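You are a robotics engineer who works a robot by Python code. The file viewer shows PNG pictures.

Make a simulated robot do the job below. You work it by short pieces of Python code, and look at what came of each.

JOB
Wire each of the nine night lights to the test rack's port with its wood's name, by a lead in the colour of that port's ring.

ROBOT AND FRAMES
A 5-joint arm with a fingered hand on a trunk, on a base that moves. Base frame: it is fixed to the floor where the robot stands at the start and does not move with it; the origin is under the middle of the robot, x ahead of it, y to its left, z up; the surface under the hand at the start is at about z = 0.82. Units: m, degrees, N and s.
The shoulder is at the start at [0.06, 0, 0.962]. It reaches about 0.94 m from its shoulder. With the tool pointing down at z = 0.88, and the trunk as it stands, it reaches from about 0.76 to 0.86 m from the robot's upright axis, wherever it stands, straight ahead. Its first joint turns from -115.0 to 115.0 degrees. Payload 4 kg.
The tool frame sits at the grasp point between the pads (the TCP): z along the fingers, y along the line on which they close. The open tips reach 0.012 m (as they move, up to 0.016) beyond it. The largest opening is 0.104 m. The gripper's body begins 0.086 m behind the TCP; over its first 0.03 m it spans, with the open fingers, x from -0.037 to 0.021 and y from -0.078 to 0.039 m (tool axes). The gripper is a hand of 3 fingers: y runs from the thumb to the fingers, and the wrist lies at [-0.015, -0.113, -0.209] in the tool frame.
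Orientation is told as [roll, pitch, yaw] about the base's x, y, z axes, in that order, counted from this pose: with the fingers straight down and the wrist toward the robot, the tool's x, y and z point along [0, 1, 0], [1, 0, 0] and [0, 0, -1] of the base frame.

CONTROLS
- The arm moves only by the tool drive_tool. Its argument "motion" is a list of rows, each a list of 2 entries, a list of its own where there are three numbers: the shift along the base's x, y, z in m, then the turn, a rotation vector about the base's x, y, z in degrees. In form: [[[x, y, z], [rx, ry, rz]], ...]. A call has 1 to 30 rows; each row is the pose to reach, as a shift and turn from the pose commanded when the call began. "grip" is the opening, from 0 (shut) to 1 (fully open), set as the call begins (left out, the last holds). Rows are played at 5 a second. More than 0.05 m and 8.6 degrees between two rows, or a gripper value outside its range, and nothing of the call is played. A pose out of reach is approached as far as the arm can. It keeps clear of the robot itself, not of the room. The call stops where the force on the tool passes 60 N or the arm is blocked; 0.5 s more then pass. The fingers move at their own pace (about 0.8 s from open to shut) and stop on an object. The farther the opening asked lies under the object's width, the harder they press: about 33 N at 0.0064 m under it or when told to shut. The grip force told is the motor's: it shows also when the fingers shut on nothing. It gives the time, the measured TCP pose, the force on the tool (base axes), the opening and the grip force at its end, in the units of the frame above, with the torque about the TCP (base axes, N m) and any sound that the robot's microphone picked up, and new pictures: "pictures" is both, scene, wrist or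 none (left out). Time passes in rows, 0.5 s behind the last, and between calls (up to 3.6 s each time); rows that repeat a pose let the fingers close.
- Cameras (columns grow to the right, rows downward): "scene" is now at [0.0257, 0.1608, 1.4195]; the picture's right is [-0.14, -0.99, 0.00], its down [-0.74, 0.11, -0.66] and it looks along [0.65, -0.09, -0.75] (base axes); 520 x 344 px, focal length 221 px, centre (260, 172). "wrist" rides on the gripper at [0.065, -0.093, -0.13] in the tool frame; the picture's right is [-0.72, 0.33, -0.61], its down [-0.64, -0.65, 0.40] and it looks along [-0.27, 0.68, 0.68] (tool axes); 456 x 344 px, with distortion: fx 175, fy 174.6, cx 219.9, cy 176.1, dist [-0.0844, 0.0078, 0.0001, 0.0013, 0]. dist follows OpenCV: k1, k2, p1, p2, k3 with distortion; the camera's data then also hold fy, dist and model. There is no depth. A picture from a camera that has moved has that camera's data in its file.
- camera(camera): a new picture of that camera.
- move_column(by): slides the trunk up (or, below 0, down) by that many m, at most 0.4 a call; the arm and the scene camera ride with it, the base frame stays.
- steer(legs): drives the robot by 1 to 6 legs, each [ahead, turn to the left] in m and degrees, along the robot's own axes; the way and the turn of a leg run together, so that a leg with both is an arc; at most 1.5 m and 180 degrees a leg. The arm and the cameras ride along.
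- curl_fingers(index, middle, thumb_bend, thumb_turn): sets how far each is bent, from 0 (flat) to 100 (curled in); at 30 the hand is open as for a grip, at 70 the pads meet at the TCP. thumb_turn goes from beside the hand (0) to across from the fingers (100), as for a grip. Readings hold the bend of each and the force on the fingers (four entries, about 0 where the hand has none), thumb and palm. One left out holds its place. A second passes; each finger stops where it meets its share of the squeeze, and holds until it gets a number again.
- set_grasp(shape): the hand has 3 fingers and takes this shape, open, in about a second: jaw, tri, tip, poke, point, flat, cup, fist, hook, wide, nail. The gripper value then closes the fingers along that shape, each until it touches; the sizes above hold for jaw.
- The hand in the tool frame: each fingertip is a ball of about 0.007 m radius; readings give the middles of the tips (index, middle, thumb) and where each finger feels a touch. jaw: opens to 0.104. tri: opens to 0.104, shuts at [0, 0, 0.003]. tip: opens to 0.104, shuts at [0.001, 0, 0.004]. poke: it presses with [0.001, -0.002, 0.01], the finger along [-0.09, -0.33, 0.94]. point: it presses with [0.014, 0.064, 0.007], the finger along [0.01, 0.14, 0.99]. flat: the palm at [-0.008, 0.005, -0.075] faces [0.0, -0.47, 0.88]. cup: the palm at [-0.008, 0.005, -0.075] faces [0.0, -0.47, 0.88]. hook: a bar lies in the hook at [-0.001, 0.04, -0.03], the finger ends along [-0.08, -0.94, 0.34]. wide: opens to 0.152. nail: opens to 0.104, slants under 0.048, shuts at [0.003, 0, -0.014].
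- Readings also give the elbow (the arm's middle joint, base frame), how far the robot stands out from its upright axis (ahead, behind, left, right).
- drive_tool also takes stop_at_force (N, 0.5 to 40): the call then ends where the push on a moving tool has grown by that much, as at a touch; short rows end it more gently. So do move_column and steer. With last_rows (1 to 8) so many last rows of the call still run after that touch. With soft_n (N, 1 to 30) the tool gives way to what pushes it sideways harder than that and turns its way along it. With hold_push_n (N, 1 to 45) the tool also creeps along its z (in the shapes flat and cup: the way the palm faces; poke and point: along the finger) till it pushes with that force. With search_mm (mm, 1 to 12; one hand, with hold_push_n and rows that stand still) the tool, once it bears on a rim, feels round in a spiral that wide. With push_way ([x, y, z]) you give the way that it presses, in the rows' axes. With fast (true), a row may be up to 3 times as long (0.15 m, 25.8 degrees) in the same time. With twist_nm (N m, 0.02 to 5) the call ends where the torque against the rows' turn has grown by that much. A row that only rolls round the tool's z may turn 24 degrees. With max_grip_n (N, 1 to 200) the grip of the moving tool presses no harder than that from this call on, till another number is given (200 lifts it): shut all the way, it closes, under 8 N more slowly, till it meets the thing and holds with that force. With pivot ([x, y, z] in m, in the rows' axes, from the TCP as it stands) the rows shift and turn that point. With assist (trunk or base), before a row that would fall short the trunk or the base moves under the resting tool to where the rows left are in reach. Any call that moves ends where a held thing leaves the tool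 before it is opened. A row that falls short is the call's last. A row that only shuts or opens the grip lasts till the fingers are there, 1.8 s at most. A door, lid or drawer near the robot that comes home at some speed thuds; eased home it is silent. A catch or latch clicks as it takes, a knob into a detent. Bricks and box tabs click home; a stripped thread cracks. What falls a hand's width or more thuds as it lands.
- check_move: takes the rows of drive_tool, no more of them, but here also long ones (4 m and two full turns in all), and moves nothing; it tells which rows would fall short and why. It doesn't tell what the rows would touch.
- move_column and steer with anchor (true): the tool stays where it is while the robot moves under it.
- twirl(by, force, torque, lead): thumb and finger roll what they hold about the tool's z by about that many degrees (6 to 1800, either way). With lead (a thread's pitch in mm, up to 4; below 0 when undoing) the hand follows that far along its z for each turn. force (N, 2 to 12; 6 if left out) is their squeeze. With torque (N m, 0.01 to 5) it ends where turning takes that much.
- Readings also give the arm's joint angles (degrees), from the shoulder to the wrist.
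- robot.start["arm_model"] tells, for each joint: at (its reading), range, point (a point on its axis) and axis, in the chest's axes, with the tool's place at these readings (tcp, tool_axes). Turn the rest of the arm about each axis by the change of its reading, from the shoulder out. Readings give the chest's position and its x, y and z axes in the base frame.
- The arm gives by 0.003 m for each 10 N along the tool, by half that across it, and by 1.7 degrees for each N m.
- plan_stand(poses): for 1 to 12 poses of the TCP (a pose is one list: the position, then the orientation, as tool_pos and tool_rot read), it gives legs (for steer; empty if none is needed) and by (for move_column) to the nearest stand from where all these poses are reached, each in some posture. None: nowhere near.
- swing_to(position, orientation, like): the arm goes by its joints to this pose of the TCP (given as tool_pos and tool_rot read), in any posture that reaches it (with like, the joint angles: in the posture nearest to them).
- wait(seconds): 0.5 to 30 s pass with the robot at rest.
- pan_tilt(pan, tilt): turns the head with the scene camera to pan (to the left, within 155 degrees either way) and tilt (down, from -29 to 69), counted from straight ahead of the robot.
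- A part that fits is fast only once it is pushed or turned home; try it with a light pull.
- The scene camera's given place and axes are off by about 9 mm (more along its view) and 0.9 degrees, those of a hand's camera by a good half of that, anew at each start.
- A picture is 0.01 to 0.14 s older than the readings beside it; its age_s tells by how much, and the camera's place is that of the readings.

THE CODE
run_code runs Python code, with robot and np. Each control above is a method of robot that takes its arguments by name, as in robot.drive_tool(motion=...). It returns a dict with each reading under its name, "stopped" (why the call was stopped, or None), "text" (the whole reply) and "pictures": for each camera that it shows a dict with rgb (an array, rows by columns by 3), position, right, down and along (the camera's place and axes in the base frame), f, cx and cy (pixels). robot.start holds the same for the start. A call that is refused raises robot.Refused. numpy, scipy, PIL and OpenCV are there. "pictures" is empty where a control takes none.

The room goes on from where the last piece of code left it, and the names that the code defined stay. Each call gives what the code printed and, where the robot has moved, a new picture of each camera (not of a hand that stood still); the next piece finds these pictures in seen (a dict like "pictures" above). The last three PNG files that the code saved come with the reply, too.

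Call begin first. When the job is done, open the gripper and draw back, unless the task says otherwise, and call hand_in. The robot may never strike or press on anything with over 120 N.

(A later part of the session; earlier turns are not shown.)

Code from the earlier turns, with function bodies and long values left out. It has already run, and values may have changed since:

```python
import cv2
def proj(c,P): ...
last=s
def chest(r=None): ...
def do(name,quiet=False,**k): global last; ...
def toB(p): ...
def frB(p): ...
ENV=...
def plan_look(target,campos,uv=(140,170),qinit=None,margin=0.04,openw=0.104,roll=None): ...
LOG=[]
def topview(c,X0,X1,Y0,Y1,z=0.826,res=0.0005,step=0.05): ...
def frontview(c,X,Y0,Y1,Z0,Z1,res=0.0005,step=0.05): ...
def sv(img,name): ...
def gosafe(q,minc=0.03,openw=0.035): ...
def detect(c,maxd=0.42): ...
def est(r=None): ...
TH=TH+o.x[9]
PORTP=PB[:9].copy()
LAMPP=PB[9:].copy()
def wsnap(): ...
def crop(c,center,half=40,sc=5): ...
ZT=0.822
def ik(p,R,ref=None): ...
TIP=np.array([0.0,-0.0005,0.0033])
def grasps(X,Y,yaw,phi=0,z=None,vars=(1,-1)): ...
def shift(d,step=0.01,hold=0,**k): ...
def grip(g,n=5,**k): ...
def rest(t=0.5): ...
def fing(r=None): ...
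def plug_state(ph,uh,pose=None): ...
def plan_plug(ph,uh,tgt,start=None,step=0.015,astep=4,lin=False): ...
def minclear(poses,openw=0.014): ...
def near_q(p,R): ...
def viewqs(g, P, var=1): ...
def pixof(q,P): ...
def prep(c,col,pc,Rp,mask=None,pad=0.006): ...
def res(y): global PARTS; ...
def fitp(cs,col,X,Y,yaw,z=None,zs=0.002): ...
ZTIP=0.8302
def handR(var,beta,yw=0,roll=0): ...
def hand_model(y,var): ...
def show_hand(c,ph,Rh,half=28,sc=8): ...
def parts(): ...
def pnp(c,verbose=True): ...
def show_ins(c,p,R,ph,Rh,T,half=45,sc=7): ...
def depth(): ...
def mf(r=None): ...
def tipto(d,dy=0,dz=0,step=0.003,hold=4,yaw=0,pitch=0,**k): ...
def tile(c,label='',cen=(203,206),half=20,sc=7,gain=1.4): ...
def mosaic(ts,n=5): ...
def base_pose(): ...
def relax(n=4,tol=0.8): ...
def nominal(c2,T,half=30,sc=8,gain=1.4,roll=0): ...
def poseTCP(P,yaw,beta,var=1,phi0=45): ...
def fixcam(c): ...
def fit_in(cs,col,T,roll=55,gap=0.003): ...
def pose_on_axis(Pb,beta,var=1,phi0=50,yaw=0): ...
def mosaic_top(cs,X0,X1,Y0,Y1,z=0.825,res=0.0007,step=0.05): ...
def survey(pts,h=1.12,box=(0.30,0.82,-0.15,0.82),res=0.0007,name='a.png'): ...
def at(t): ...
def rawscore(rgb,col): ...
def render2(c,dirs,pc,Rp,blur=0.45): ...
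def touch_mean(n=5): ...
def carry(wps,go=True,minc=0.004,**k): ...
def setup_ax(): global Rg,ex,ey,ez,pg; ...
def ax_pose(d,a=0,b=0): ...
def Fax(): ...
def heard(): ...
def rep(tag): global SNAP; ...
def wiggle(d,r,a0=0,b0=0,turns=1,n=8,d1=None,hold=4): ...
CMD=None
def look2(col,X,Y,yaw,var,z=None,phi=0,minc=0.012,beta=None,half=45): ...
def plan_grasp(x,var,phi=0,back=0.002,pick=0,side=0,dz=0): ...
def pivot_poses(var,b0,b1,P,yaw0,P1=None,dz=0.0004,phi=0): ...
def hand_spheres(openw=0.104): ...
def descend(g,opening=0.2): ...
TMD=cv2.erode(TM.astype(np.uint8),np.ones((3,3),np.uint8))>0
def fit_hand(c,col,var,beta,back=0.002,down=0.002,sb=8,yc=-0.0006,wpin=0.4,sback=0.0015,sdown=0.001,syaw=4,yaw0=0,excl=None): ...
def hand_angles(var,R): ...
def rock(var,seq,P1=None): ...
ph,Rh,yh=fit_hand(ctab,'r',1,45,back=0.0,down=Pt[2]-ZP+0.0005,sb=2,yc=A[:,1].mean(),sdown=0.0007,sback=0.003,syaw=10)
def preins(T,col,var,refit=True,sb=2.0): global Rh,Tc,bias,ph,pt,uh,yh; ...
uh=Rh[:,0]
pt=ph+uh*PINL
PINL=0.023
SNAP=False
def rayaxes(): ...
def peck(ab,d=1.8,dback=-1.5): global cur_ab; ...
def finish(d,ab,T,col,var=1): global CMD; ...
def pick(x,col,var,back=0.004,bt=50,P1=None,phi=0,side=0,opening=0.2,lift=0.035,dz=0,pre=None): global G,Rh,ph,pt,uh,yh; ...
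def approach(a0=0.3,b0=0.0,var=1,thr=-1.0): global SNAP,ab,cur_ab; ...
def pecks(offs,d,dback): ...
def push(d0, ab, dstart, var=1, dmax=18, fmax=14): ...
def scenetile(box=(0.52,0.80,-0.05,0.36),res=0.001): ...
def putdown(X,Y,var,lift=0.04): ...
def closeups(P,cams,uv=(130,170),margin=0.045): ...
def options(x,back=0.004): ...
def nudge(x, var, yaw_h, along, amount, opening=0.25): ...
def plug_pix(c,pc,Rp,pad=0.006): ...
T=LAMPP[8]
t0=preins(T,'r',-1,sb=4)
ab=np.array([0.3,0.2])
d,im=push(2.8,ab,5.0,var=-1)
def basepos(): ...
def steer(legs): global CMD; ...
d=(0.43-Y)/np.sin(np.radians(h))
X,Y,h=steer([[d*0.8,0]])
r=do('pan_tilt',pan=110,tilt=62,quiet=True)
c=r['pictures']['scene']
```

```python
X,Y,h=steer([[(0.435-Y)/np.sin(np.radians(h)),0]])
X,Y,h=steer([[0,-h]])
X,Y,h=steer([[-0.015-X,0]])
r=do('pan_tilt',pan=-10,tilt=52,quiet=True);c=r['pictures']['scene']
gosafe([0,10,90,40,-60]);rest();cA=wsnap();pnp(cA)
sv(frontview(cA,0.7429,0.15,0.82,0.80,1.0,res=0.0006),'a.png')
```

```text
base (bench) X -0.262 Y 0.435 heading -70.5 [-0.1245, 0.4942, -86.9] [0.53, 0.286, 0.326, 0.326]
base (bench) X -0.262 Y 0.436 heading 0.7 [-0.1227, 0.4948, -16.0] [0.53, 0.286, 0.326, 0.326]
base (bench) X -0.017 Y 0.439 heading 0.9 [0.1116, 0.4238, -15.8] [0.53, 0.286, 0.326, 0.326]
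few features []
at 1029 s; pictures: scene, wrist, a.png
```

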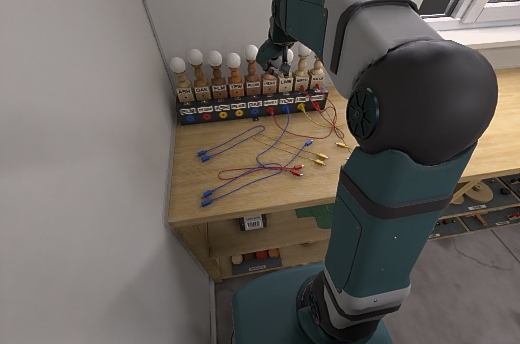

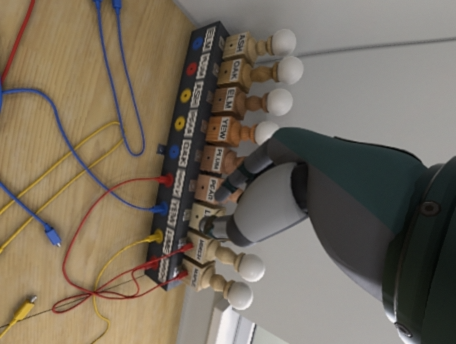

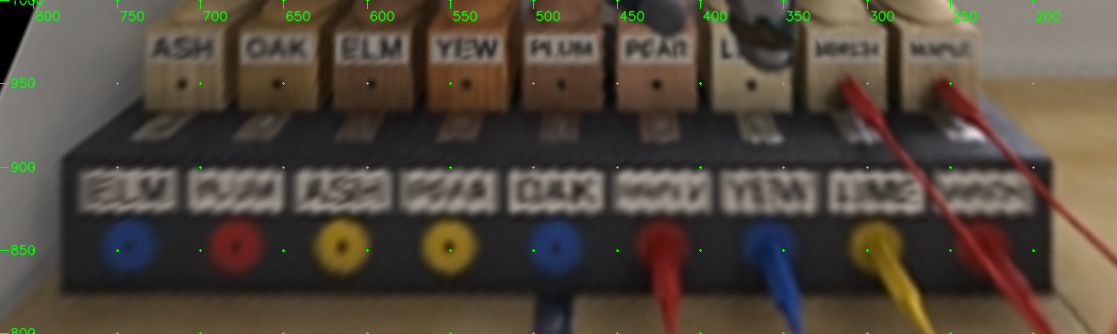

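```python
OCC={5,6,7,8,16,17}
_detect=detect
def detect(c,maxd=0.42): return [(k,uv) for k,uv in _detect(c,maxd) if k not in OCC]
v2=[]
for t,cp,uv,roll in [([0.745,0.58,0.88],[0.54,0.55,1.0],(130,150),-60),([0.745,0.68,0.88],[0.55,0.62,0.99],(120,170),-90),([0.745,0.62,0.88],[0.56,0.62,1.04],(150,90),10),([0.745,0.58,0.88],[0.62,0.58,1.06],(130,170),130)]:
    q,cst=plan_look(frB(t),frB(cp),uv=uv,qinit=[-15,30,90,10,roll],margin=0.045,openw=0.025,roll=roll)
    gosafe(q,openw=0.025);rest();c=wsnap();v2.append(c);pnp(c)
o2=[detect(v) for v in v2]
sv(np.hstack([topview(v,0.45,0.80,0.68,0.86,z=ZT,res=0.0006,step=0.02) for v in v2]),'a.png')
```

```text
pnp [0, 9, 1, 10, 2, 11, 3, 12, 4, 13, 14, 15] shift mm [ 0.2392 -0.1244 -0.3005] deg [-0.0208  0.0328  0.0837] res px 0.22
pnp [0, 9, 1, 10, 2, 11, 12] shift mm [-0.0282 -0.3107  0.2002] deg [-0.032   0.0111  0.0302] res px 0.17
pnp [0, 1, 10, 2, 11, 3, 12, 13] shift mm [ 0.255  -0.4723 -0.1889] deg [0.0219 0.0044 0.0358] res px 0.18
pnp [0, 9, 1, 10, 2, 11, 3, 12, 4, 13] shift mm [ 0.211  -1.1331 -0.7391] deg [-0.0172  0.0377  0.0397] res px 0.2
at 1039 s; pictures: scene, wrist, a.png
```

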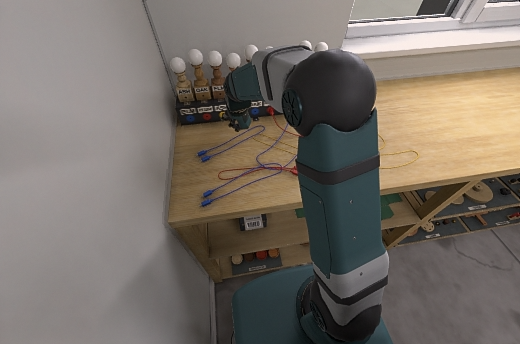

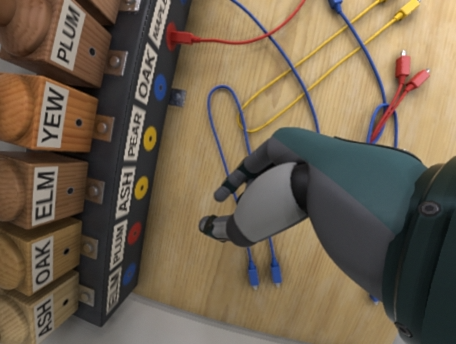

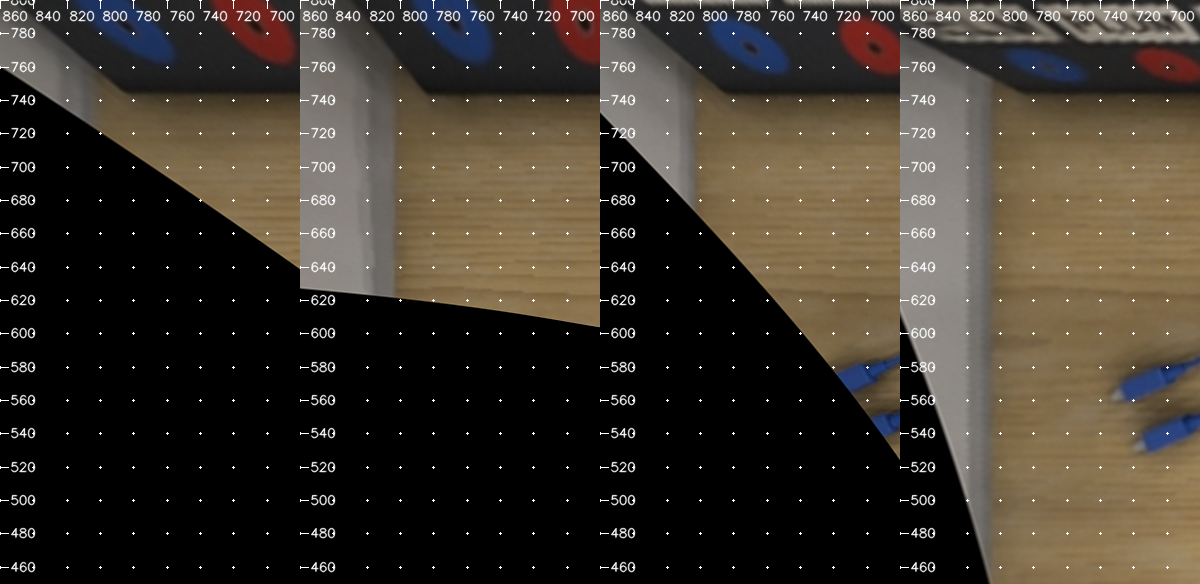

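```python
ENV.update(left=([-2,0.806,0],[2,2,3]))
x,cs=look2('b',0.570,0.717,115,1);options(x)
im=pick(x,'b',1,bt=48,back=0.004,side=0.0);sv(im,'b.png')
```

```text
0.5713 0.7066 0.8275 yaw 113.0 pitch 0.2 roll -2.8 rms 0.089
-8 [(1, 2, np.True_), (-1, -3, np.False_)]
0 [(1, 2, np.True_), (-1, -4, False)]
8 [(1, 1, np.True_), (-1, -5, False)]
grasp beta 1.4 [-24.   26.6 104.4  12.    2.3] {'table': 0.002, 'left': 0.062, 'back': 0.293, 'rack': 0.126, 'lamps': 0.159, 'sill': 0.609}
tips at [0.5728 0.7035 0.8281] target 0.5729 0.7029
  w 0.0212 gf 0.1 ff [0.6, 0.1, 0.0, 0.0, 0.8, 0.0] tips [0.0, 0.0182, 0.0041] [0.0007, -0.0178, 0.0025] touch [[0.0035, 0.0189, 0.0118], None, [0.0029, -0.0222, 0.0111]] F [0.  0.2 2.5] 
  w 0.0073 gf 5.1 ff [6.5, 0.1, 0.0, 0.0, 5.2, 0.0] tips [0.0003, 0.011, 0.0036] [-0.0001, -0.0112, 0.0032] touch [[0.0011, 0.0078, 0.0062], None, [0.0002, -0.0058, 0.0037]] F [-0.   0.1  2. ] 
yaw 67.9 {'table': 0.0, 'left': 0.061, 'back': 0.292, 'rack': 0.125, 'lamps': 0.158, 'sill': 0.578} [-21.7  26.  124.1 -27.8  61.6]
  w 0.0066 gf 4.9 ff [2.9, 0.0, 0.1, 0.0, 2.8, 0.1] tips [0.0011, 0.0087, 0.0022] [0.0007, -0.0082, 0.0015] touch [[0.0007, 0.0065, 0.0027], None, [0.001, -0.0062, 0.003]] F [ 1.1 -0.4 -1.1] 
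touch mm [[1.0, 7.1, 3.2], [1.0, -4.7, 2.0]]
  w 0.0064 gf 11.6 ff [9.3, 0.0, 0.0, 0.0, 9.3, 0.1] tips [0.0011, 0.0087, 0.0022] [0.0009, -0.0071, 0.0013] touch [[0.0009, 0.0065, 0.003], None, [0.0011, -0.0043, 0.0019]] F [ 0.  -0.1 -0.3] 
in hand: back 4.8 y 1.2 down 1.6 beta 47.8 yaw 0.6 roll 1.1 rms 0.128 pin tip [18.5  1.  25. ]
plug [ 0.585   0.7288  0.863  68.5741  0.2375]
at 1057 s; pictures: scene, wrist, a.png, b.png
```

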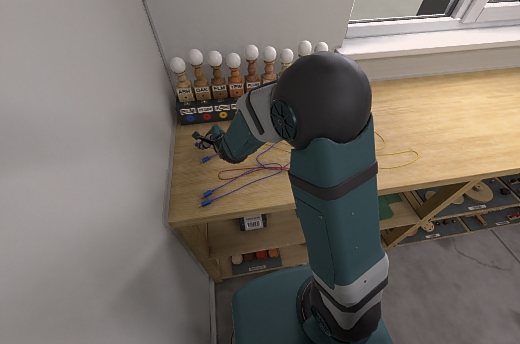

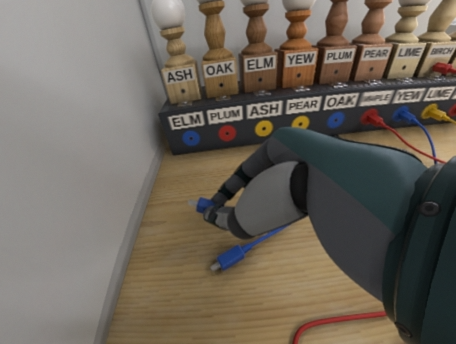

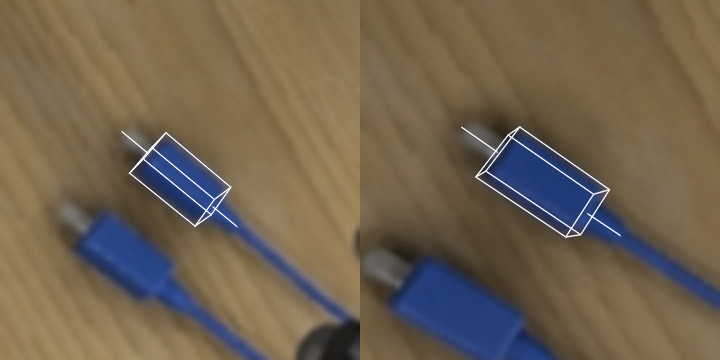

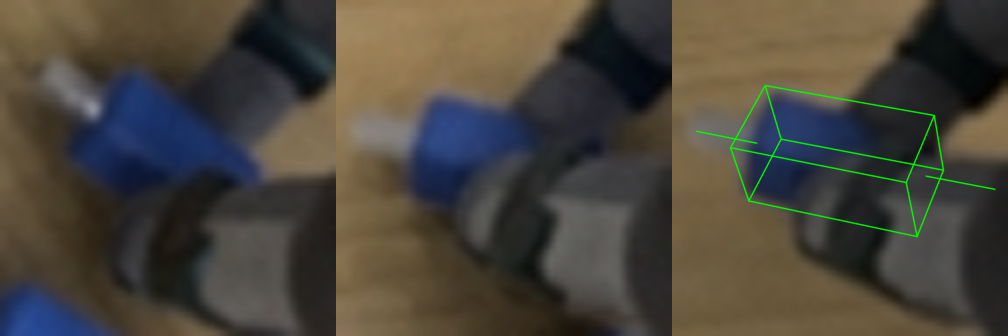

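```python
def setdown():
    p,R=base_pose();h=(p+R@TIP)[2]-ZTIP
    if h>0.008: shift([0,0,-(h-0.006)],step=0.007,quiet=True)
    shift([0,0,-0.007],step=0.002,stop_at_force=2.5,quiet=True)
    p,R=est();P=toB(p+R@ph);u=toB(R@uh)
    grip(0.2,n=5,quiet=True);shift([0,0,0.03],quiet=True);return P[0],P[1],np.degrees(np.arctan2(u[1],u[0]))
X_,Y_,yw=setdown()
x,cs=look2('b',X_,Y_,yw+8,1);options(x)
```

```text
0.5732 0.7070 0.8260 yaw 90.2 pitch 3.5 roll -1.0 rms 0.083
-8 [(1, 22, np.True_), (-1, -21, False)]
0 [(1, 19, np.True_), (-1, -26, False)]
8 [(1, 15, np.True_), (-1, -30, False)]
at 1065 s; pictures: scene, wrist, a.png
```

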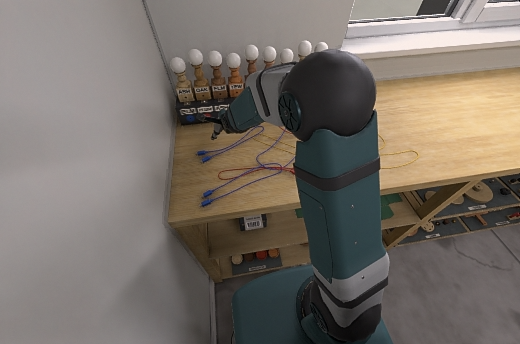

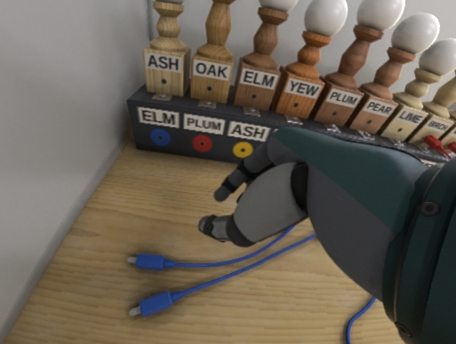

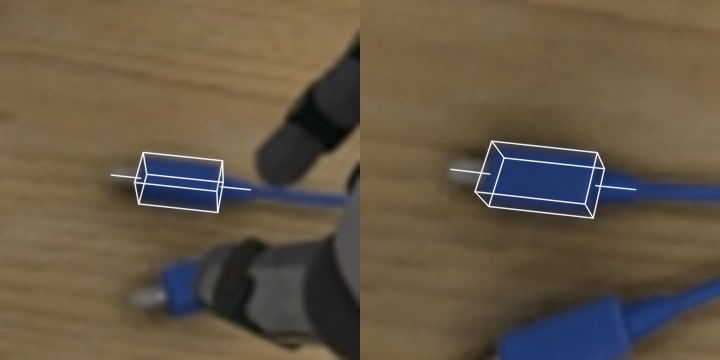

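```python
im=pick(x,'b',1,bt=45,back=0.003);sv(im,'b.png')
```

```text
grasp beta 18.9 [-22.6  25.1 110.    3.9  29.7] {'table': 0.002, 'left': 0.064, 'back': 0.292, 'rack': 0.125, 'lamps': 0.16, 'sill': 0.593}
t 1069.1 pos [0.7492, 0.5111, 0.833] rot [18.9, 0.1, -16.4] F [-0.2, 0.0, 1.4] w 0.0219 gf 0.0 q [-22.6  25.4 110.    3.7  29.7] stopped stopped in row 9: the force on the tool changed by as much as was asked; the commanded pose now lies on the row's line, as far along as the tool got
tips at [0.5728 0.7042 0.829 ] target 0.5732 0.704
  w 0.0219 gf 0.0 ff [0.0, 0.0, 0.0, 0.0, 0.9, 0.0] tips [-0.0002, 0.0175, 0.0041] [0.0002, -0.0182, 0.0031] touch [None, None, [-0.0054, -0.0195, 0.0121]] F [-0.2 -0.1  1.4] 
  w 0.0075 gf 2.8 ff [3.5, 0.0, 0.0, 0.1, 3.4, 0.0] tips [0.0008, 0.0117, 0.0033] [-0.0003, -0.0109, 0.0029] touch [[0.0009, 0.0068, 0.0041], None, [0.0004, -0.0066, 0.0046]] F [ 0.7 -1.   0.3] 
yaw 69.5 {'table': 0.002, 'left': 0.067, 'back': 0.295, 'rack': 0.128, 'lamps': 0.162, 'sill': 0.579} [-21.8  25.4 122.8 -23.8  59. ]
  w 0.0059 gf 2.9 ff [2.6, 0.1, 0.0, 0.0, 2.6, 0.1] tips [0.0014, 0.0103, 0.0037] [0.0012, -0.0108, 0.0028] touch [[0.0013, 0.0073, 0.0041], None, [0.0007, -0.0051, 0.0044]] F [-0.6 -0.3 -0.5] 
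touch mm [[1.5, 7.1, 3.1], [1.0, -4.9, 3.2]]
  w 0.0081 gf 5.8 ff [4.8, 0.0, 0.0, 0.0, 4.6, 0.1] tips [0.0008, 0.0098, 0.0037] [0.001, -0.0106, 0.0029] touch [[0.0011, 0.0074, 0.0028], None, [0.0011, -0.0053, 0.0032]] F [ 0.9  0.8 -0.4] 
in hand: back 4.1 y 1.0 down 1.8 beta 49.7 yaw 1.0 roll 1.4 rms 0.147 pin tip [17.1  0.6 25.2]
plug [ 0.5835  0.7297  0.8613 70.4908 -4.6614]
at 1078 s; pictures: scene, wrist, b.png
```

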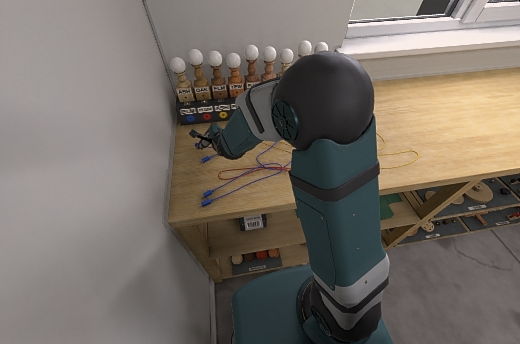

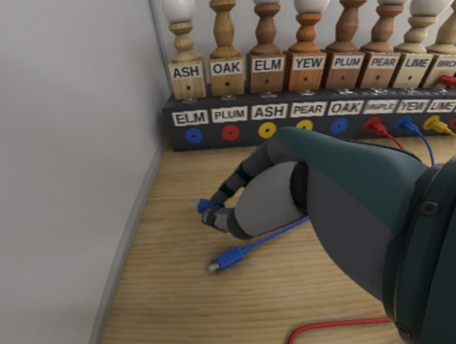

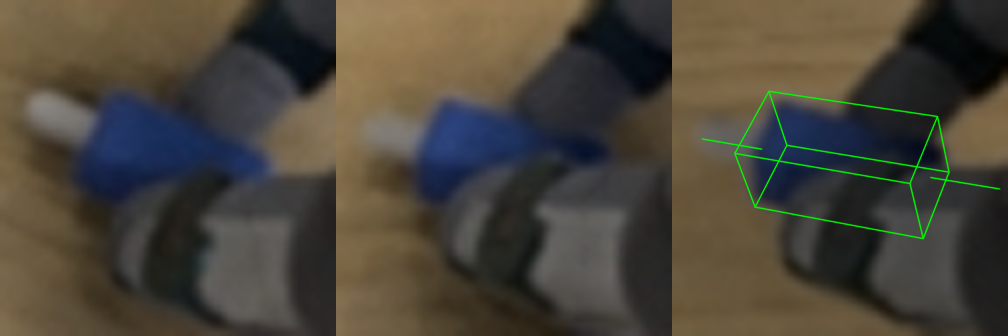

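```python
TMD0=TMD.copy()
_m=TMD0.astype(np.uint8);cv2.fillPoly(_m,[np.array([(210,199),(214,192),(222,186),(245,165),(250,190),(228,208),(216,206),(211,203)])],0);TMD1=_m>0
_fit_hand=fit_hand
def fit_hand(c,col,var,*a,**k):
    global TMD
    TMD=TMD1 if var==1 else TMD0
    return _fit_hand(c,col,var,*a,**k)
c=LOG[-1]
ph,Rh,yh=fit_hand(c,'b',1,40,back=0.003,down=0.002,sb=5,yc=0.0011,sdown=0.001,sback=0.002,syaw=2.5,wpin=0.7);uh=Rh[:,0];pt=ph+uh*PINL
t0=show_hand(c,ph,Rh,24,9)
T=PORTP[0]
carry([[0.63,0.735,0.875,35,0],[T[0]-0.06,T[1],0.865,0,0],[T[0]-0.022,T[1],T[2],0,0]])
print(minclear(plan_plug(pt,uh,[T[0]+0.013,T[1],T[2],0,0])))
fing();t1=preins(T,'b',1,sb=2)
sv(t0,'a.png');sv(t1,'b.png')
```

```text
in hand: back 3.8 y 0.8 down 3.0 beta 44.0 yaw -0.1 roll 1.7 rms 0.200 pin tip [18.2  0.8 24. ]
26 rows; end q [-23.5  37.5  90.3  14.5 149.9] {'table': 0.003, 'left': 0.052, 'back': 0.209, 'rack': 0.042, 'lamps': 0.081, 'sill': 0.567}
t 1083.7 pos [0.8731, 0.5095, 0.8558] rot [44.7, 64.0, -105.8] F [0.0, -0.9, -0.2] w 0.008 gf 6.2 q [-23.5  37.6  90.4  14.2 149.8] stopped None
{'table': 0.003, 'left': 0.052, 'back': 0.174, 'rack': 0.007, 'lamps': 0.05, 'sill': 0.556}
  w 0.008 gf 6.2 ff [4.8, 0.1, 0.1, 0.1, 4.6, 0.1] tips [0.0006, 0.0108, 0.0039] [0.001, -0.0106, 0.0029] touch [[0.0004, 0.0068, 0.0021], None, [0.0012, -0.005, 0.0035]] F [ 0.3 -0.9 -0.2] 
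touch mm [[1.2, 7.2, 2.6], [0.8, -5.3, 2.9]]
pnp [0, 9, 1, 10, 2, 11] shift mm [ 0.4544 -0.7804 -0.4856] deg [-0.0384  0.0329  0.0464] res px 0.19
in hand: back 3.4 y 0.9 down 3.2 beta 44.8 yaw 1.0 roll 0.1 rms 0.033 pin tip [17.4  0.5 24.2]
tip-target mm [-21.5  -0.7   0.2] axis [1.    0.023 0.014]
at 1086 s; pictures: scene, wrist, a.png, b.png
```

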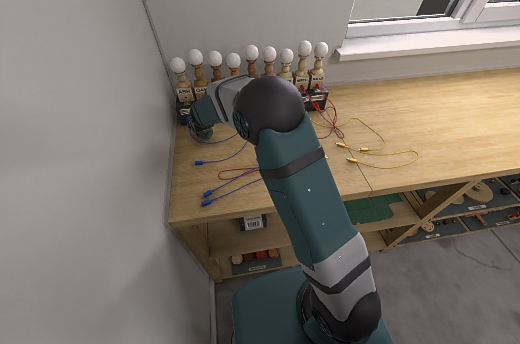

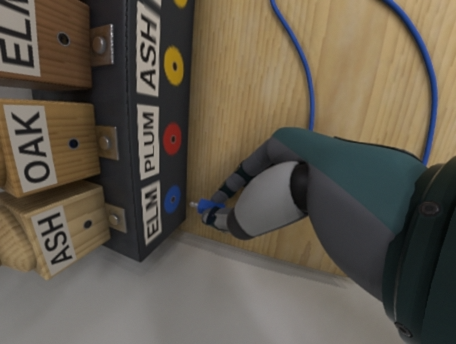

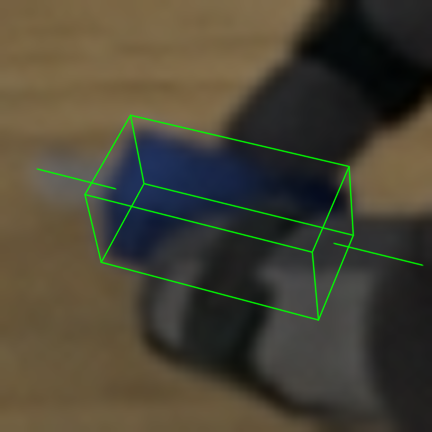

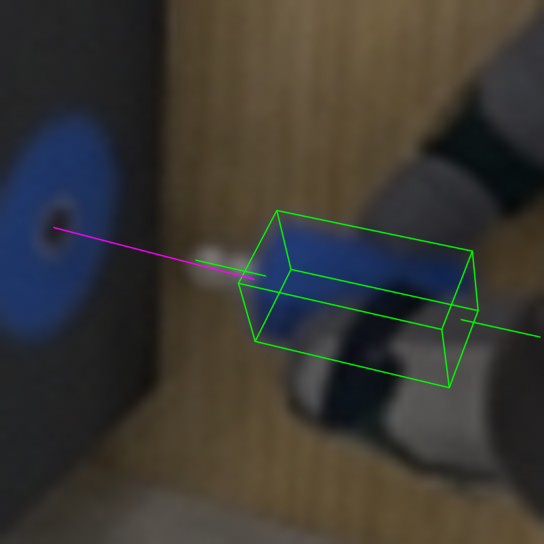

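```python
d,im=approach(a0=0.4,var=1);sv(im,'a.png')
Fs=pecks([(1.6,0),(-1.6,0),(0,1.6),(0,-1.6)],d+0.3,d-3);fing()
```

```text
d-3.0 F [0.2 0.1 0. ] at [-2.3  0.4 -0.2] gf 5.2 idx [ 0.6 10.8  3.9] th [  1.  -10.6   2.9]  
d-1.5 F [ 0.3 -0.   0.2] at [-0.4  0.3  0.6] gf 5.7 idx [ 0.6 10.8  3.9] th [  1.  -10.6   2.9]  
d0.0 F [ 0.2 -0.2 -0.1] at [ 0.   0.9 -0.1] gf 5.2 idx [ 0.6 10.8  3.9] th [  1.  -10.6   2.9]  
d1.0 F [0.1 0.3 0.2] at [ 2.1  0.5 -0.2] gf 5.5 idx [ 0.6 10.8  3.9] th [  1.  -10.6   2.9]  
d2.0 F [-1.4  0.2  0.1] at [2.6 1.  0.1] gf 5.2 idx [ 0.6 10.8  3.9] th [  1.  -10.6   2.9]  
peck (1.6, 0) F [-0.4 -0.1  0.1] at [ 2.   1.3 -0.1] gf 5.3 idx [ 0.6 10.8  3.9] th [  1.  -10.6   2.9]  
peck (-1.6, 0) F [-1.4  0.3  0. ] at [ 2.4 -0.5 -0.4] gf 4.9 idx [ 0.6 10.8  3.9] th [  1.  -10.6   2.9]  
peck (0, 1.6) F [-0.5  0.8  0. ] at [3.2 0.2 0.8] gf 5.2 idx [ 0.6 10.8  3.9] th [  1.  -10.6   2.9]  
peck (0, -1.6) F [-3.2  0.4  0.4] at [ 2.4  0.9 -1.2] gf 11.9 idx [ 2.  10.2  3.7] th [ 0.2 -8.8  3.2]  
  w 0.0059 gf 11.9 ff [11.3, 0.1, 0.0, 0.0, 11.2, 0.1] tips [0.002, 0.0102, 0.0037] [0.0002, -0.0088, 0.0032] touch [[0.0016, 0.0068, 0.0031], None, [0.0018, -0.0045, 0.0029]] F [-3.4 -1.1 -0.2]
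at 1104 s; pictures: scene, wrist, a.png
```

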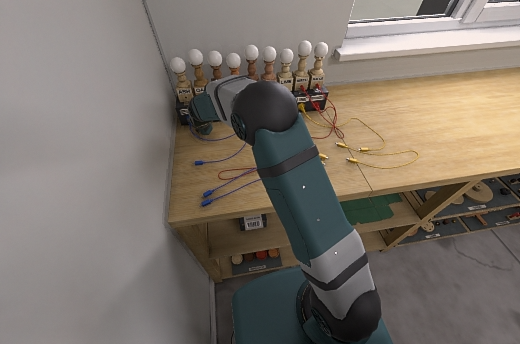

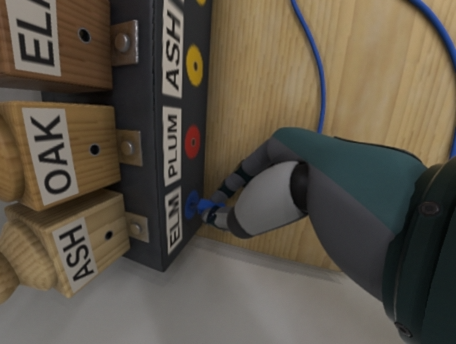

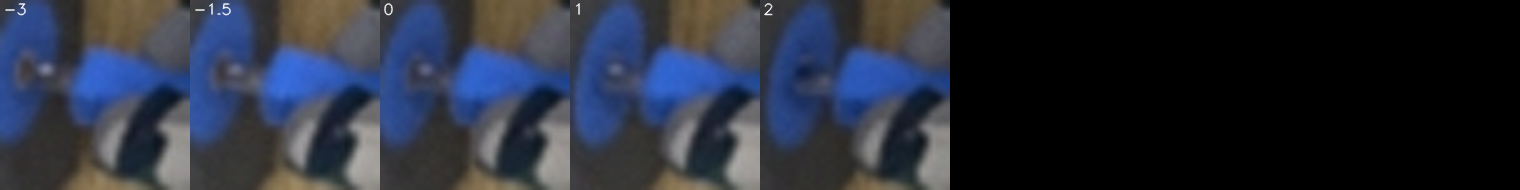

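```python
ab=np.array([1.8,1.0]);peck(ab,d=2.5,dback=-0.7);rep('centre')
d,im=push(0.5,ab,2.5,var=1);sv(im,'b.png')
if SNAP:
    sv(finish(d+0.7,ab,T,'b',var=1),'a.png');OCC.add(0)
    shift([-0.04,-0.02,0.06],step=0.02,quiet=True)
    sc_=survey([(0.56,0.62),(0.50,0.42)],h=1.10,box=(0.32,0.80,0.15,0.82),res=0.0006,name='c.png')
```

```text
centre F [-0.4  0.5  0.4] at [ 3.6  1.6 -0. ] gf 5.4 idx [ 1.5 10.3  3.7] th [  1.  -10.3   3.4]  
d3.5 F [-0.3  0.3  0. ] at [3.5 2.5 0.1] gf 5.7 idx [ 0.6 10.4  3.2] th [  1.  -10.3   3.4]  
d4.5 F [-1.8  0.1  0.1] at [ 5.2  2.7 -0.4] gf 5.8 idx [1.3 9.5 4.1] th [  1.  -10.3   3.4]  
d5.5 F [-1.6 -0.1 -0.1] at [5.5 2.  0. ] gf 8.4 idx [1.3 9.5 4.1] th [  1.  -10.3   3.4]  
d6.5 F [-3.   0.8 -0.4] at [6.  2.8 0.7] gf 18.3 idx [2.  9.5 4.1] th [ 0.9 -8.4  3.1]  
d7.5 F [-3.8 -0.2 -0.8] at [7.5 2.9 0.7] gf 24.3 idx [0.6 8.7 2.5] th [ 0.9 -8.4  3.1]  
d8.5 F [-5.  -0.  -0.6] at [ 8.7  2.2 -0.5] gf 23.9 idx [0.6 8.7 2.5] th [ 0.9 -8.4  3.1]  
d9.5 F [-5.4  0.  -0.8] at [ 9.1  2.6 -0.4] gf 31.0 idx [0.6 8.7 2.5] th [-0.4 -9.5  2.7]  
d10.5 F [-5.7 -0.1 -0.5] at [ 9.4  1.9 -0.2] gf 30.6 idx [0.6 8.7 2.5] th [ 1.4 -8.9  2.2]  
d11.5 F [-5.8 -0.7 -0.4] at [10.1  2.5 -0.8] gf 31.0 idx [0.6 8.7 2.5] th [ 1.4 -8.9  2.2]  
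d12.5 F [-6.1  0.6 -0.9] at [12.   1.9 -1. ] gf 31.3 idx [0.6 8.7 2.5] th [ 1.4 -8.9  2.2]  
d13.5 F [-6.2 -0.  -0.8] at [12.8  2.1 -0.2] gf 31.5 idx [0.6 8.7 2.5] th [ 1.4 -8.9  2.2] heard: snap 
home F [-7.8 -0.2 -1.5] at [13.2  1.8 -1. ] gf 30.7 idx [0.6 8.7 2.5] th [ 1.4 -8.9  2.2]  
pull 9.1 F [ 3.1  0.1 -0.2] at [12.   1.8  0.8] gf 30.5 idx [0.6 8.7 2.5] th [ 2.3 -9.1  2.9]  
neutral F [ 0.5  0.  -0.2] at [12.2  2.7  0.1] gf 14.3 idx [0.6 8.7 2.5] th [  0.4 -10.4   3. ]  
  w 0.0203 gf 0.1 ff [0.0, 0.0, 0.0, 0.0, 0.1, 0.0] tips [-0.0001, 0.018, 0.004] [0.0004, -0.0182, 0.0027] touch None F [ 0.3  0.9 -0.7] 
seated: gap 0.1 mm  dY -0.0 dZ 0.4 yaw -0.1 pitch 1.7 roll 65.8 rms 0.076
at 1171 s; pictures: scene, wrist, b.png, a.png, c.png
```

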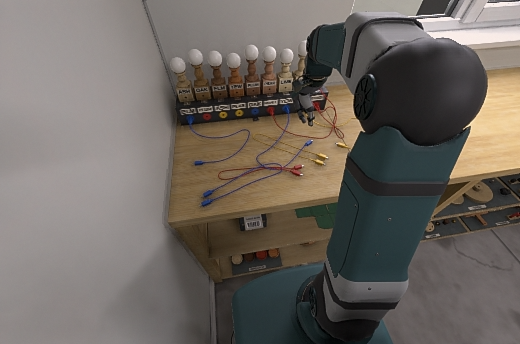

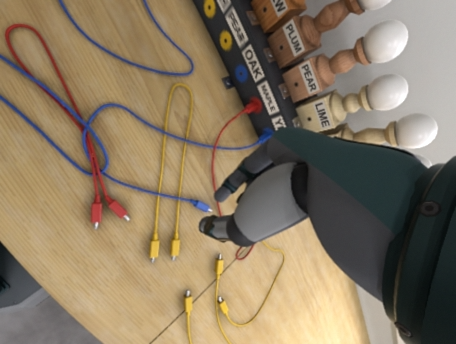

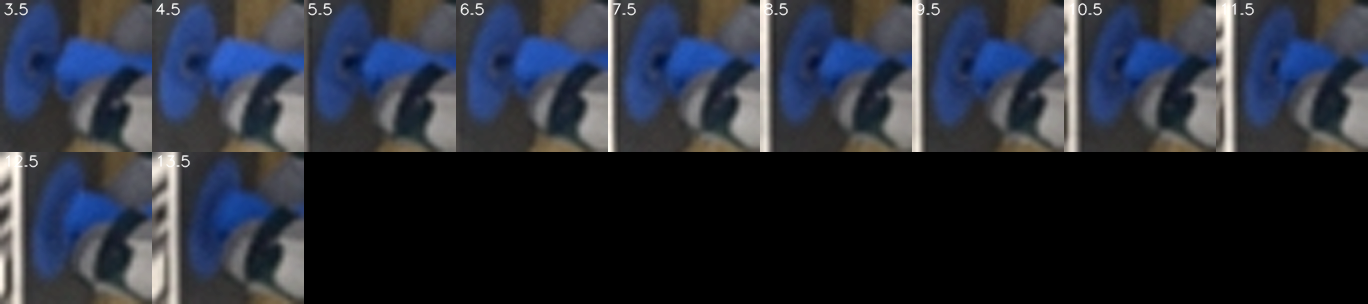

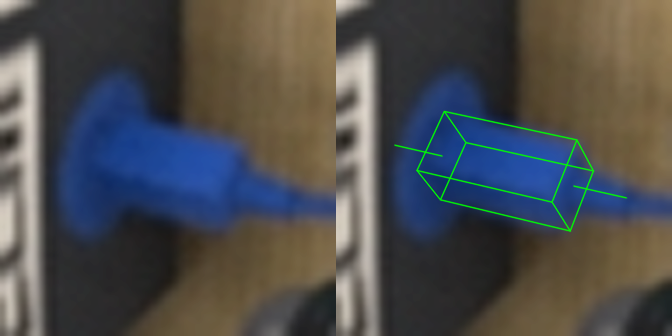

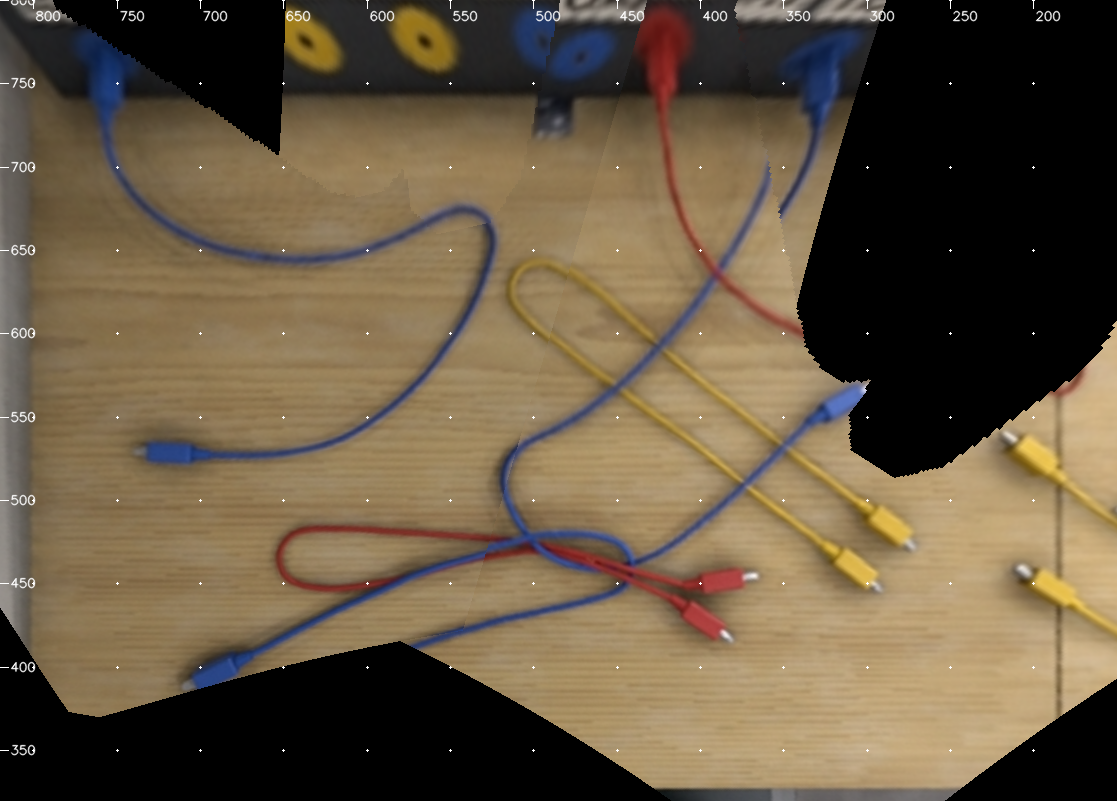

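```python
cs=closeups([0.46,0.47,0.825],[[0.40,0.44,0.97],[0.45,0.40,0.97]],uv=(120,150),margin=0.04)
sv(np.hstack([crop(c,proj(c,frB([0.46,0.47,0.825]))[0],85,4)[0] for c in cs]),'a.png')
```

```text
at 1174 s; pictures: scene, wrist, a.png
```

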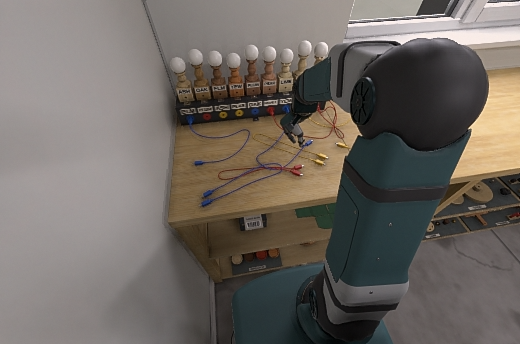

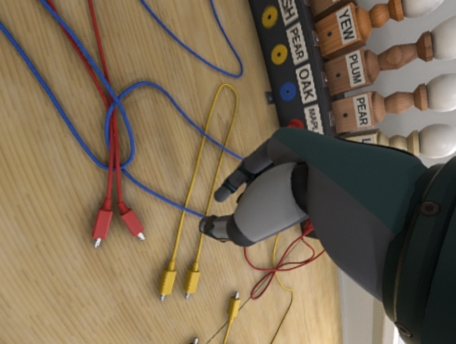

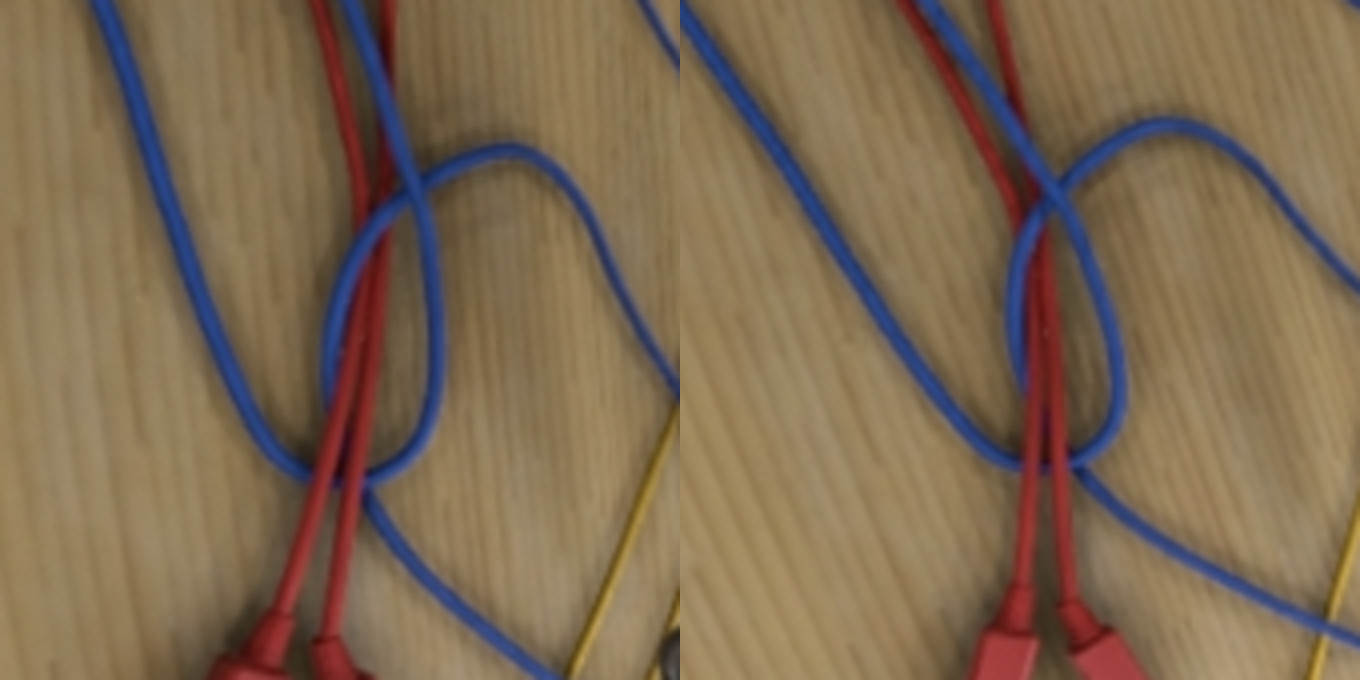

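```python
sv(np.hstack([crop(c,proj(c,frB([0.55,0.39,0.825]))[0],60,5)[0] for c in cs]),'b.png')
print([ (g['var'],round(g['beta']),g['q'].round(0),g['ok']) for g in grasps(0.398,0.69,112,0,z=ZTIP)])
x,cs=look2('b',0.398,0.69,112,1);options(x)
```

```text
[(1, 8, array([-31.,   5., 137.,   0.,  13.]), np.True_), (-1, -13, array([ -38.,   39.,   85.,   95., -159.]), np.True_)]
0.3968 0.6888 0.8289 yaw 115.5 pitch 1.3 roll -4.2 rms 0.089
-8 [(1, 6, np.True_), (-1, -8, np.True_)]
0 [(1, 5, np.True_), (-1, -10, np.True_)]
8 [(1, 4, np.True_), (-1, -12, np.True_)]
at 1178 s; pictures: scene, wrist, b.png, a.png
```

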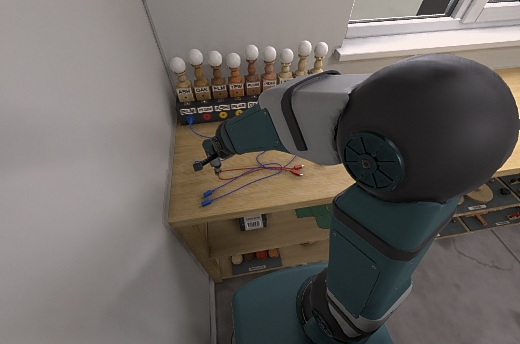

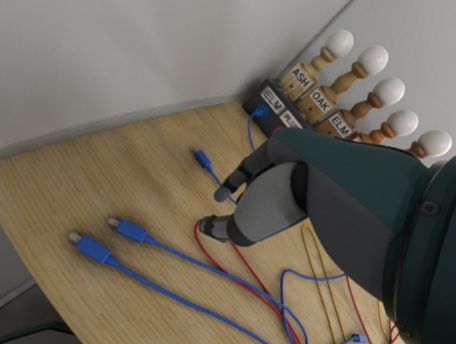

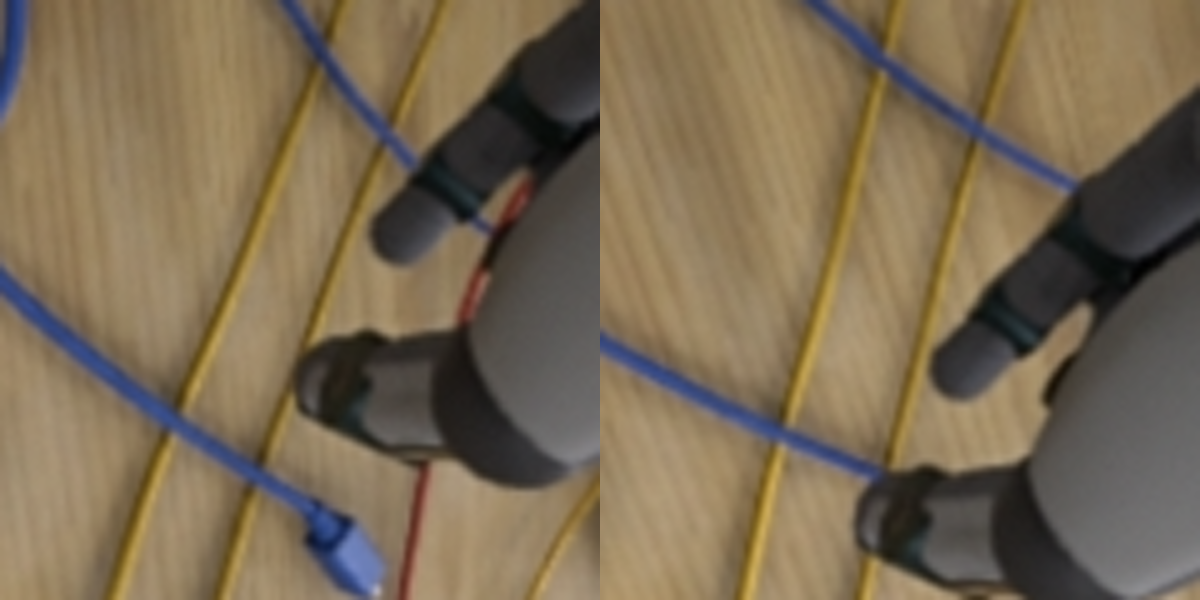

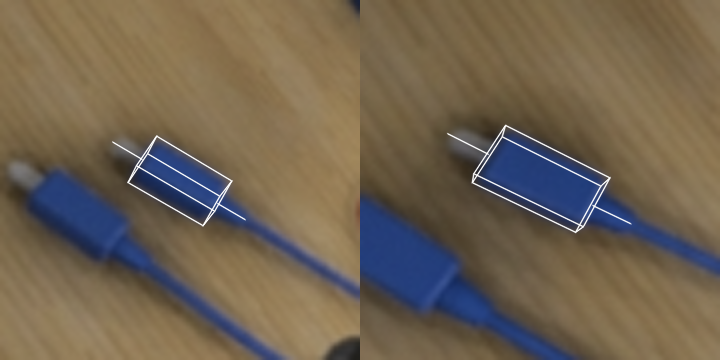

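```python
def column(by):
    global CMD
    r=do('move_column',by=float(by),quiet=True);CMD=None;print('chest z',r['chest position'][2],r['stopped'])
column(0.2)
x,cs=look2('b',x[0],x[1],115,1);options(x)
g=plan_grasp(x,1,back=0.003);pp,yw=pivot_poses(1,g['beta'],45,g['p']+g['R']@TIP,g['yaw']);print(yw,ik(*pp[-1]),minclear(pp))
im=pick(x,'b',1,bt=45,back=0.003,side=-0.001,P1=(x[0]+0.015,x[1]));sv(im,'b.png')
```

```text
chest z 1.1601 None
0.3959 0.6885 0.8285 yaw 115.2 pitch 1.8 roll -5.1 rms 0.092
-8 [(1, 7, np.True_), (-1, -8, np.True_)]
0 [(1, 6, np.True_), (-1, -10, np.True_)]
8 [(1, 5, np.True_), (-1, -12, np.True_)]
grasp beta 5.3 [-31.4  40.8 135.  -33.1   8.8] {'table': 0.002, 'left': 0.091, 'back': 0.467, 'rack': 0.3, 'lamps': 0.332, 'sill': 0.698}
76.49036179716731 [-28.8238  55.3969 141.062  -72.0817  58.9665] {'table': 0.002, 'left': 0.091, 'back': 0.466, 'rack': 0.299, 'lamps': 0.331, 'sill': 0.669}
grasp beta 5.3 [-31.4  40.8 134.8 -33.    8.8] {'table': 0.002, 'left': 0.091, 'back': 0.466, 'rack': 0.299, 'lamps': 0.331, 'sill': 0.697}
tips at [0.398  0.6867 0.828 ] target 0.398 0.6862
  w 0.0202 gf 0.1 ff [0.1, 0.0, 0.1, 0.0, 1.4, 0.0] tips [-0.0001, 0.018, 0.004] [0.0004, -0.0182, 0.0027] touch [None, None, [-0.0043, -0.0209, 0.0119]] F [-0.3  0.2  2. ] 
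  w 0.0096 gf 5.6 ff [4.8, 0.1, 0.0, 0.0, 4.6, 0.0] tips [0.0009, 0.0124, 0.0037] [-0.0003, -0.0111, 0.0022] touch [[0.0011, 0.0069, 0.0042], None, [0.0001, -0.0046, 0.0034]] F [0.  0.2 0.8] 
yaw 75.9 {'table': 0.001, 'left': 0.09, 'back': 0.462, 'rack': 0.295, 'lamps': 0.328, 'sill': 0.662} [-28.2  55.3 139.  -69.9  59. ]
  w 0.0097 gf 4.7 ff [2.7, 0.1, 0.0, 0.0, 2.8, 0.1] tips [0.002, 0.0102, 0.0029] [0.0001, -0.009, 0.0021] touch [[0.0007, 0.0054, 0.0033], None, [-0.0006, -0.006, 0.0021]] F [ 0.3  0.4 -0.1] 
touch mm [[1.2, 6.3, 2.8], [-0.4, -5.9, 1.8]]
  w 0.0072 gf 11.9 ff [9.1, 0.0, 0.1, 0.0, 9.1, 0.0] tips [0.0011, 0.0087, 0.0029] [0.0005, -0.0083, 0.0023] touch [[0.0015, 0.0067, 0.0036], None, [0.0003, -0.0057, 0.0016]] F [ 0.5 -0.4 -0.5] 
in hand: back 2.6 y -0.2 down 1.9 beta 42.1 yaw -0.2 roll 2.8 rms 0.264 pin tip [18.7 -0.1 21.9]
plug [ 0.4177  0.7139  0.8639 75.7003  2.9097]
at 1198 s; pictures: scene, wrist, a.png, b.png
```

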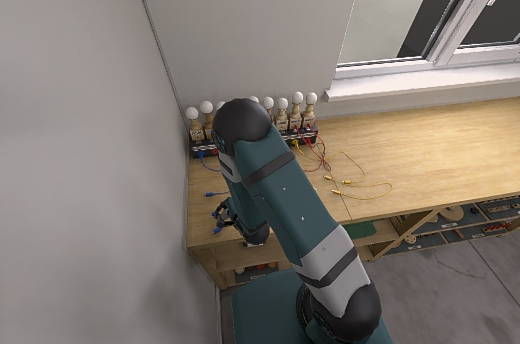

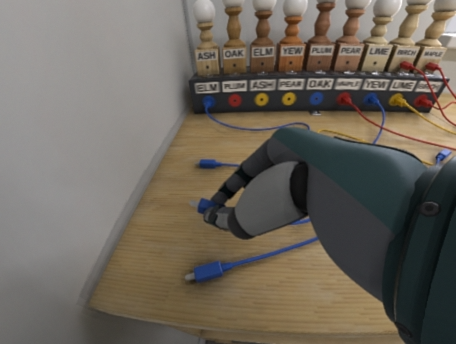

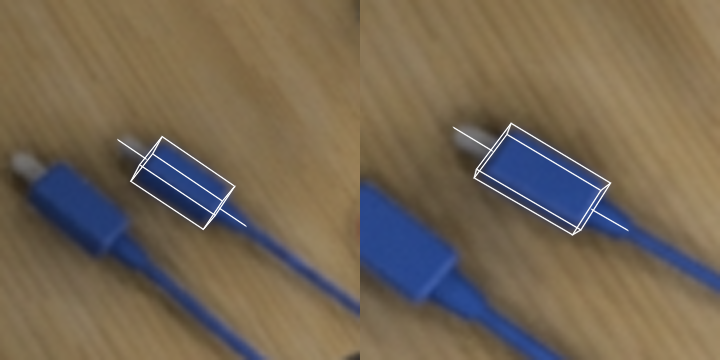

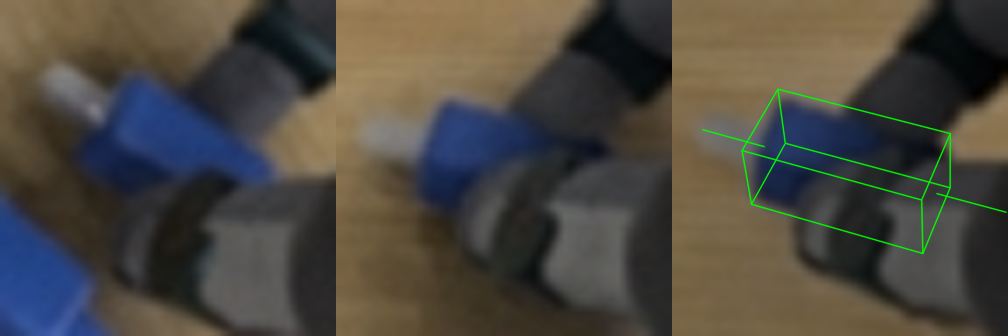

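```python
import inspect
print(OCC, yh, pt, uh)
print(plug_state(pt,uh))
```

```text
{16, 17, 0, 5, 6, 7, 8} [ 0.0026 -0.0002  0.0019 42.0801 -0.2115  2.7545] [ 0.0187 -0.0001  0.0219] [0.7421 0.0037 0.6703]
[ 0.4177  0.7139  0.8639 75.7003  2.9097]
at 1198 s; pictures: none, as the robot has not moved
```

```python
T=PORTP[4];print(T)
pl=carry([[0.52,0.62,0.90,35,0],[T[0]-0.06,T[1],0.866,0,0]],go=False)
pl=carry([[0.52,0.62,0.90,35,0],[T[0]-0.06,T[1],0.866,0,0]],stop=2.5,quiet=True)
print(last['stopped'],plug_state(pt,uh));fing()
sv(scenetile((0.30,0.80,0.0,0.82),0.0012),'a.png')
```

```text
[0.7429 0.4861 0.8525]
31 rows; end q [ -1.2  48.1 107.5  -8.2 120.8] {'table': 0.026, 'left': 0.109, 'back': 0.246, 'rack': 0.079, 'lamps': 0.114, 'sill': 0.393}
31 rows; end q [ -1.2  48.1 107.5  -8.2 120.8] {'table': 0.026, 'left': 0.109, 'back': 0.246, 'rack': 0.079, 'lamps': 0.114, 'sill': 0.393}
None [0.6829 0.4861 0.866  0.     0.    ]
  w 0.0073 gf 11.9 ff [10.3, 0.1, 0.0, 0.0, 10.4, 0.1] tips [0.0005, 0.0082, 0.0028] [-0.0002, -0.0092, 0.002] touch [[0.0013, 0.0049, 0.0033], None, [0.001, -0.0073, 0.0022]] F [0.  0.6 0.1]
at 1212 s; pictures: scene, wrist, a.png
```

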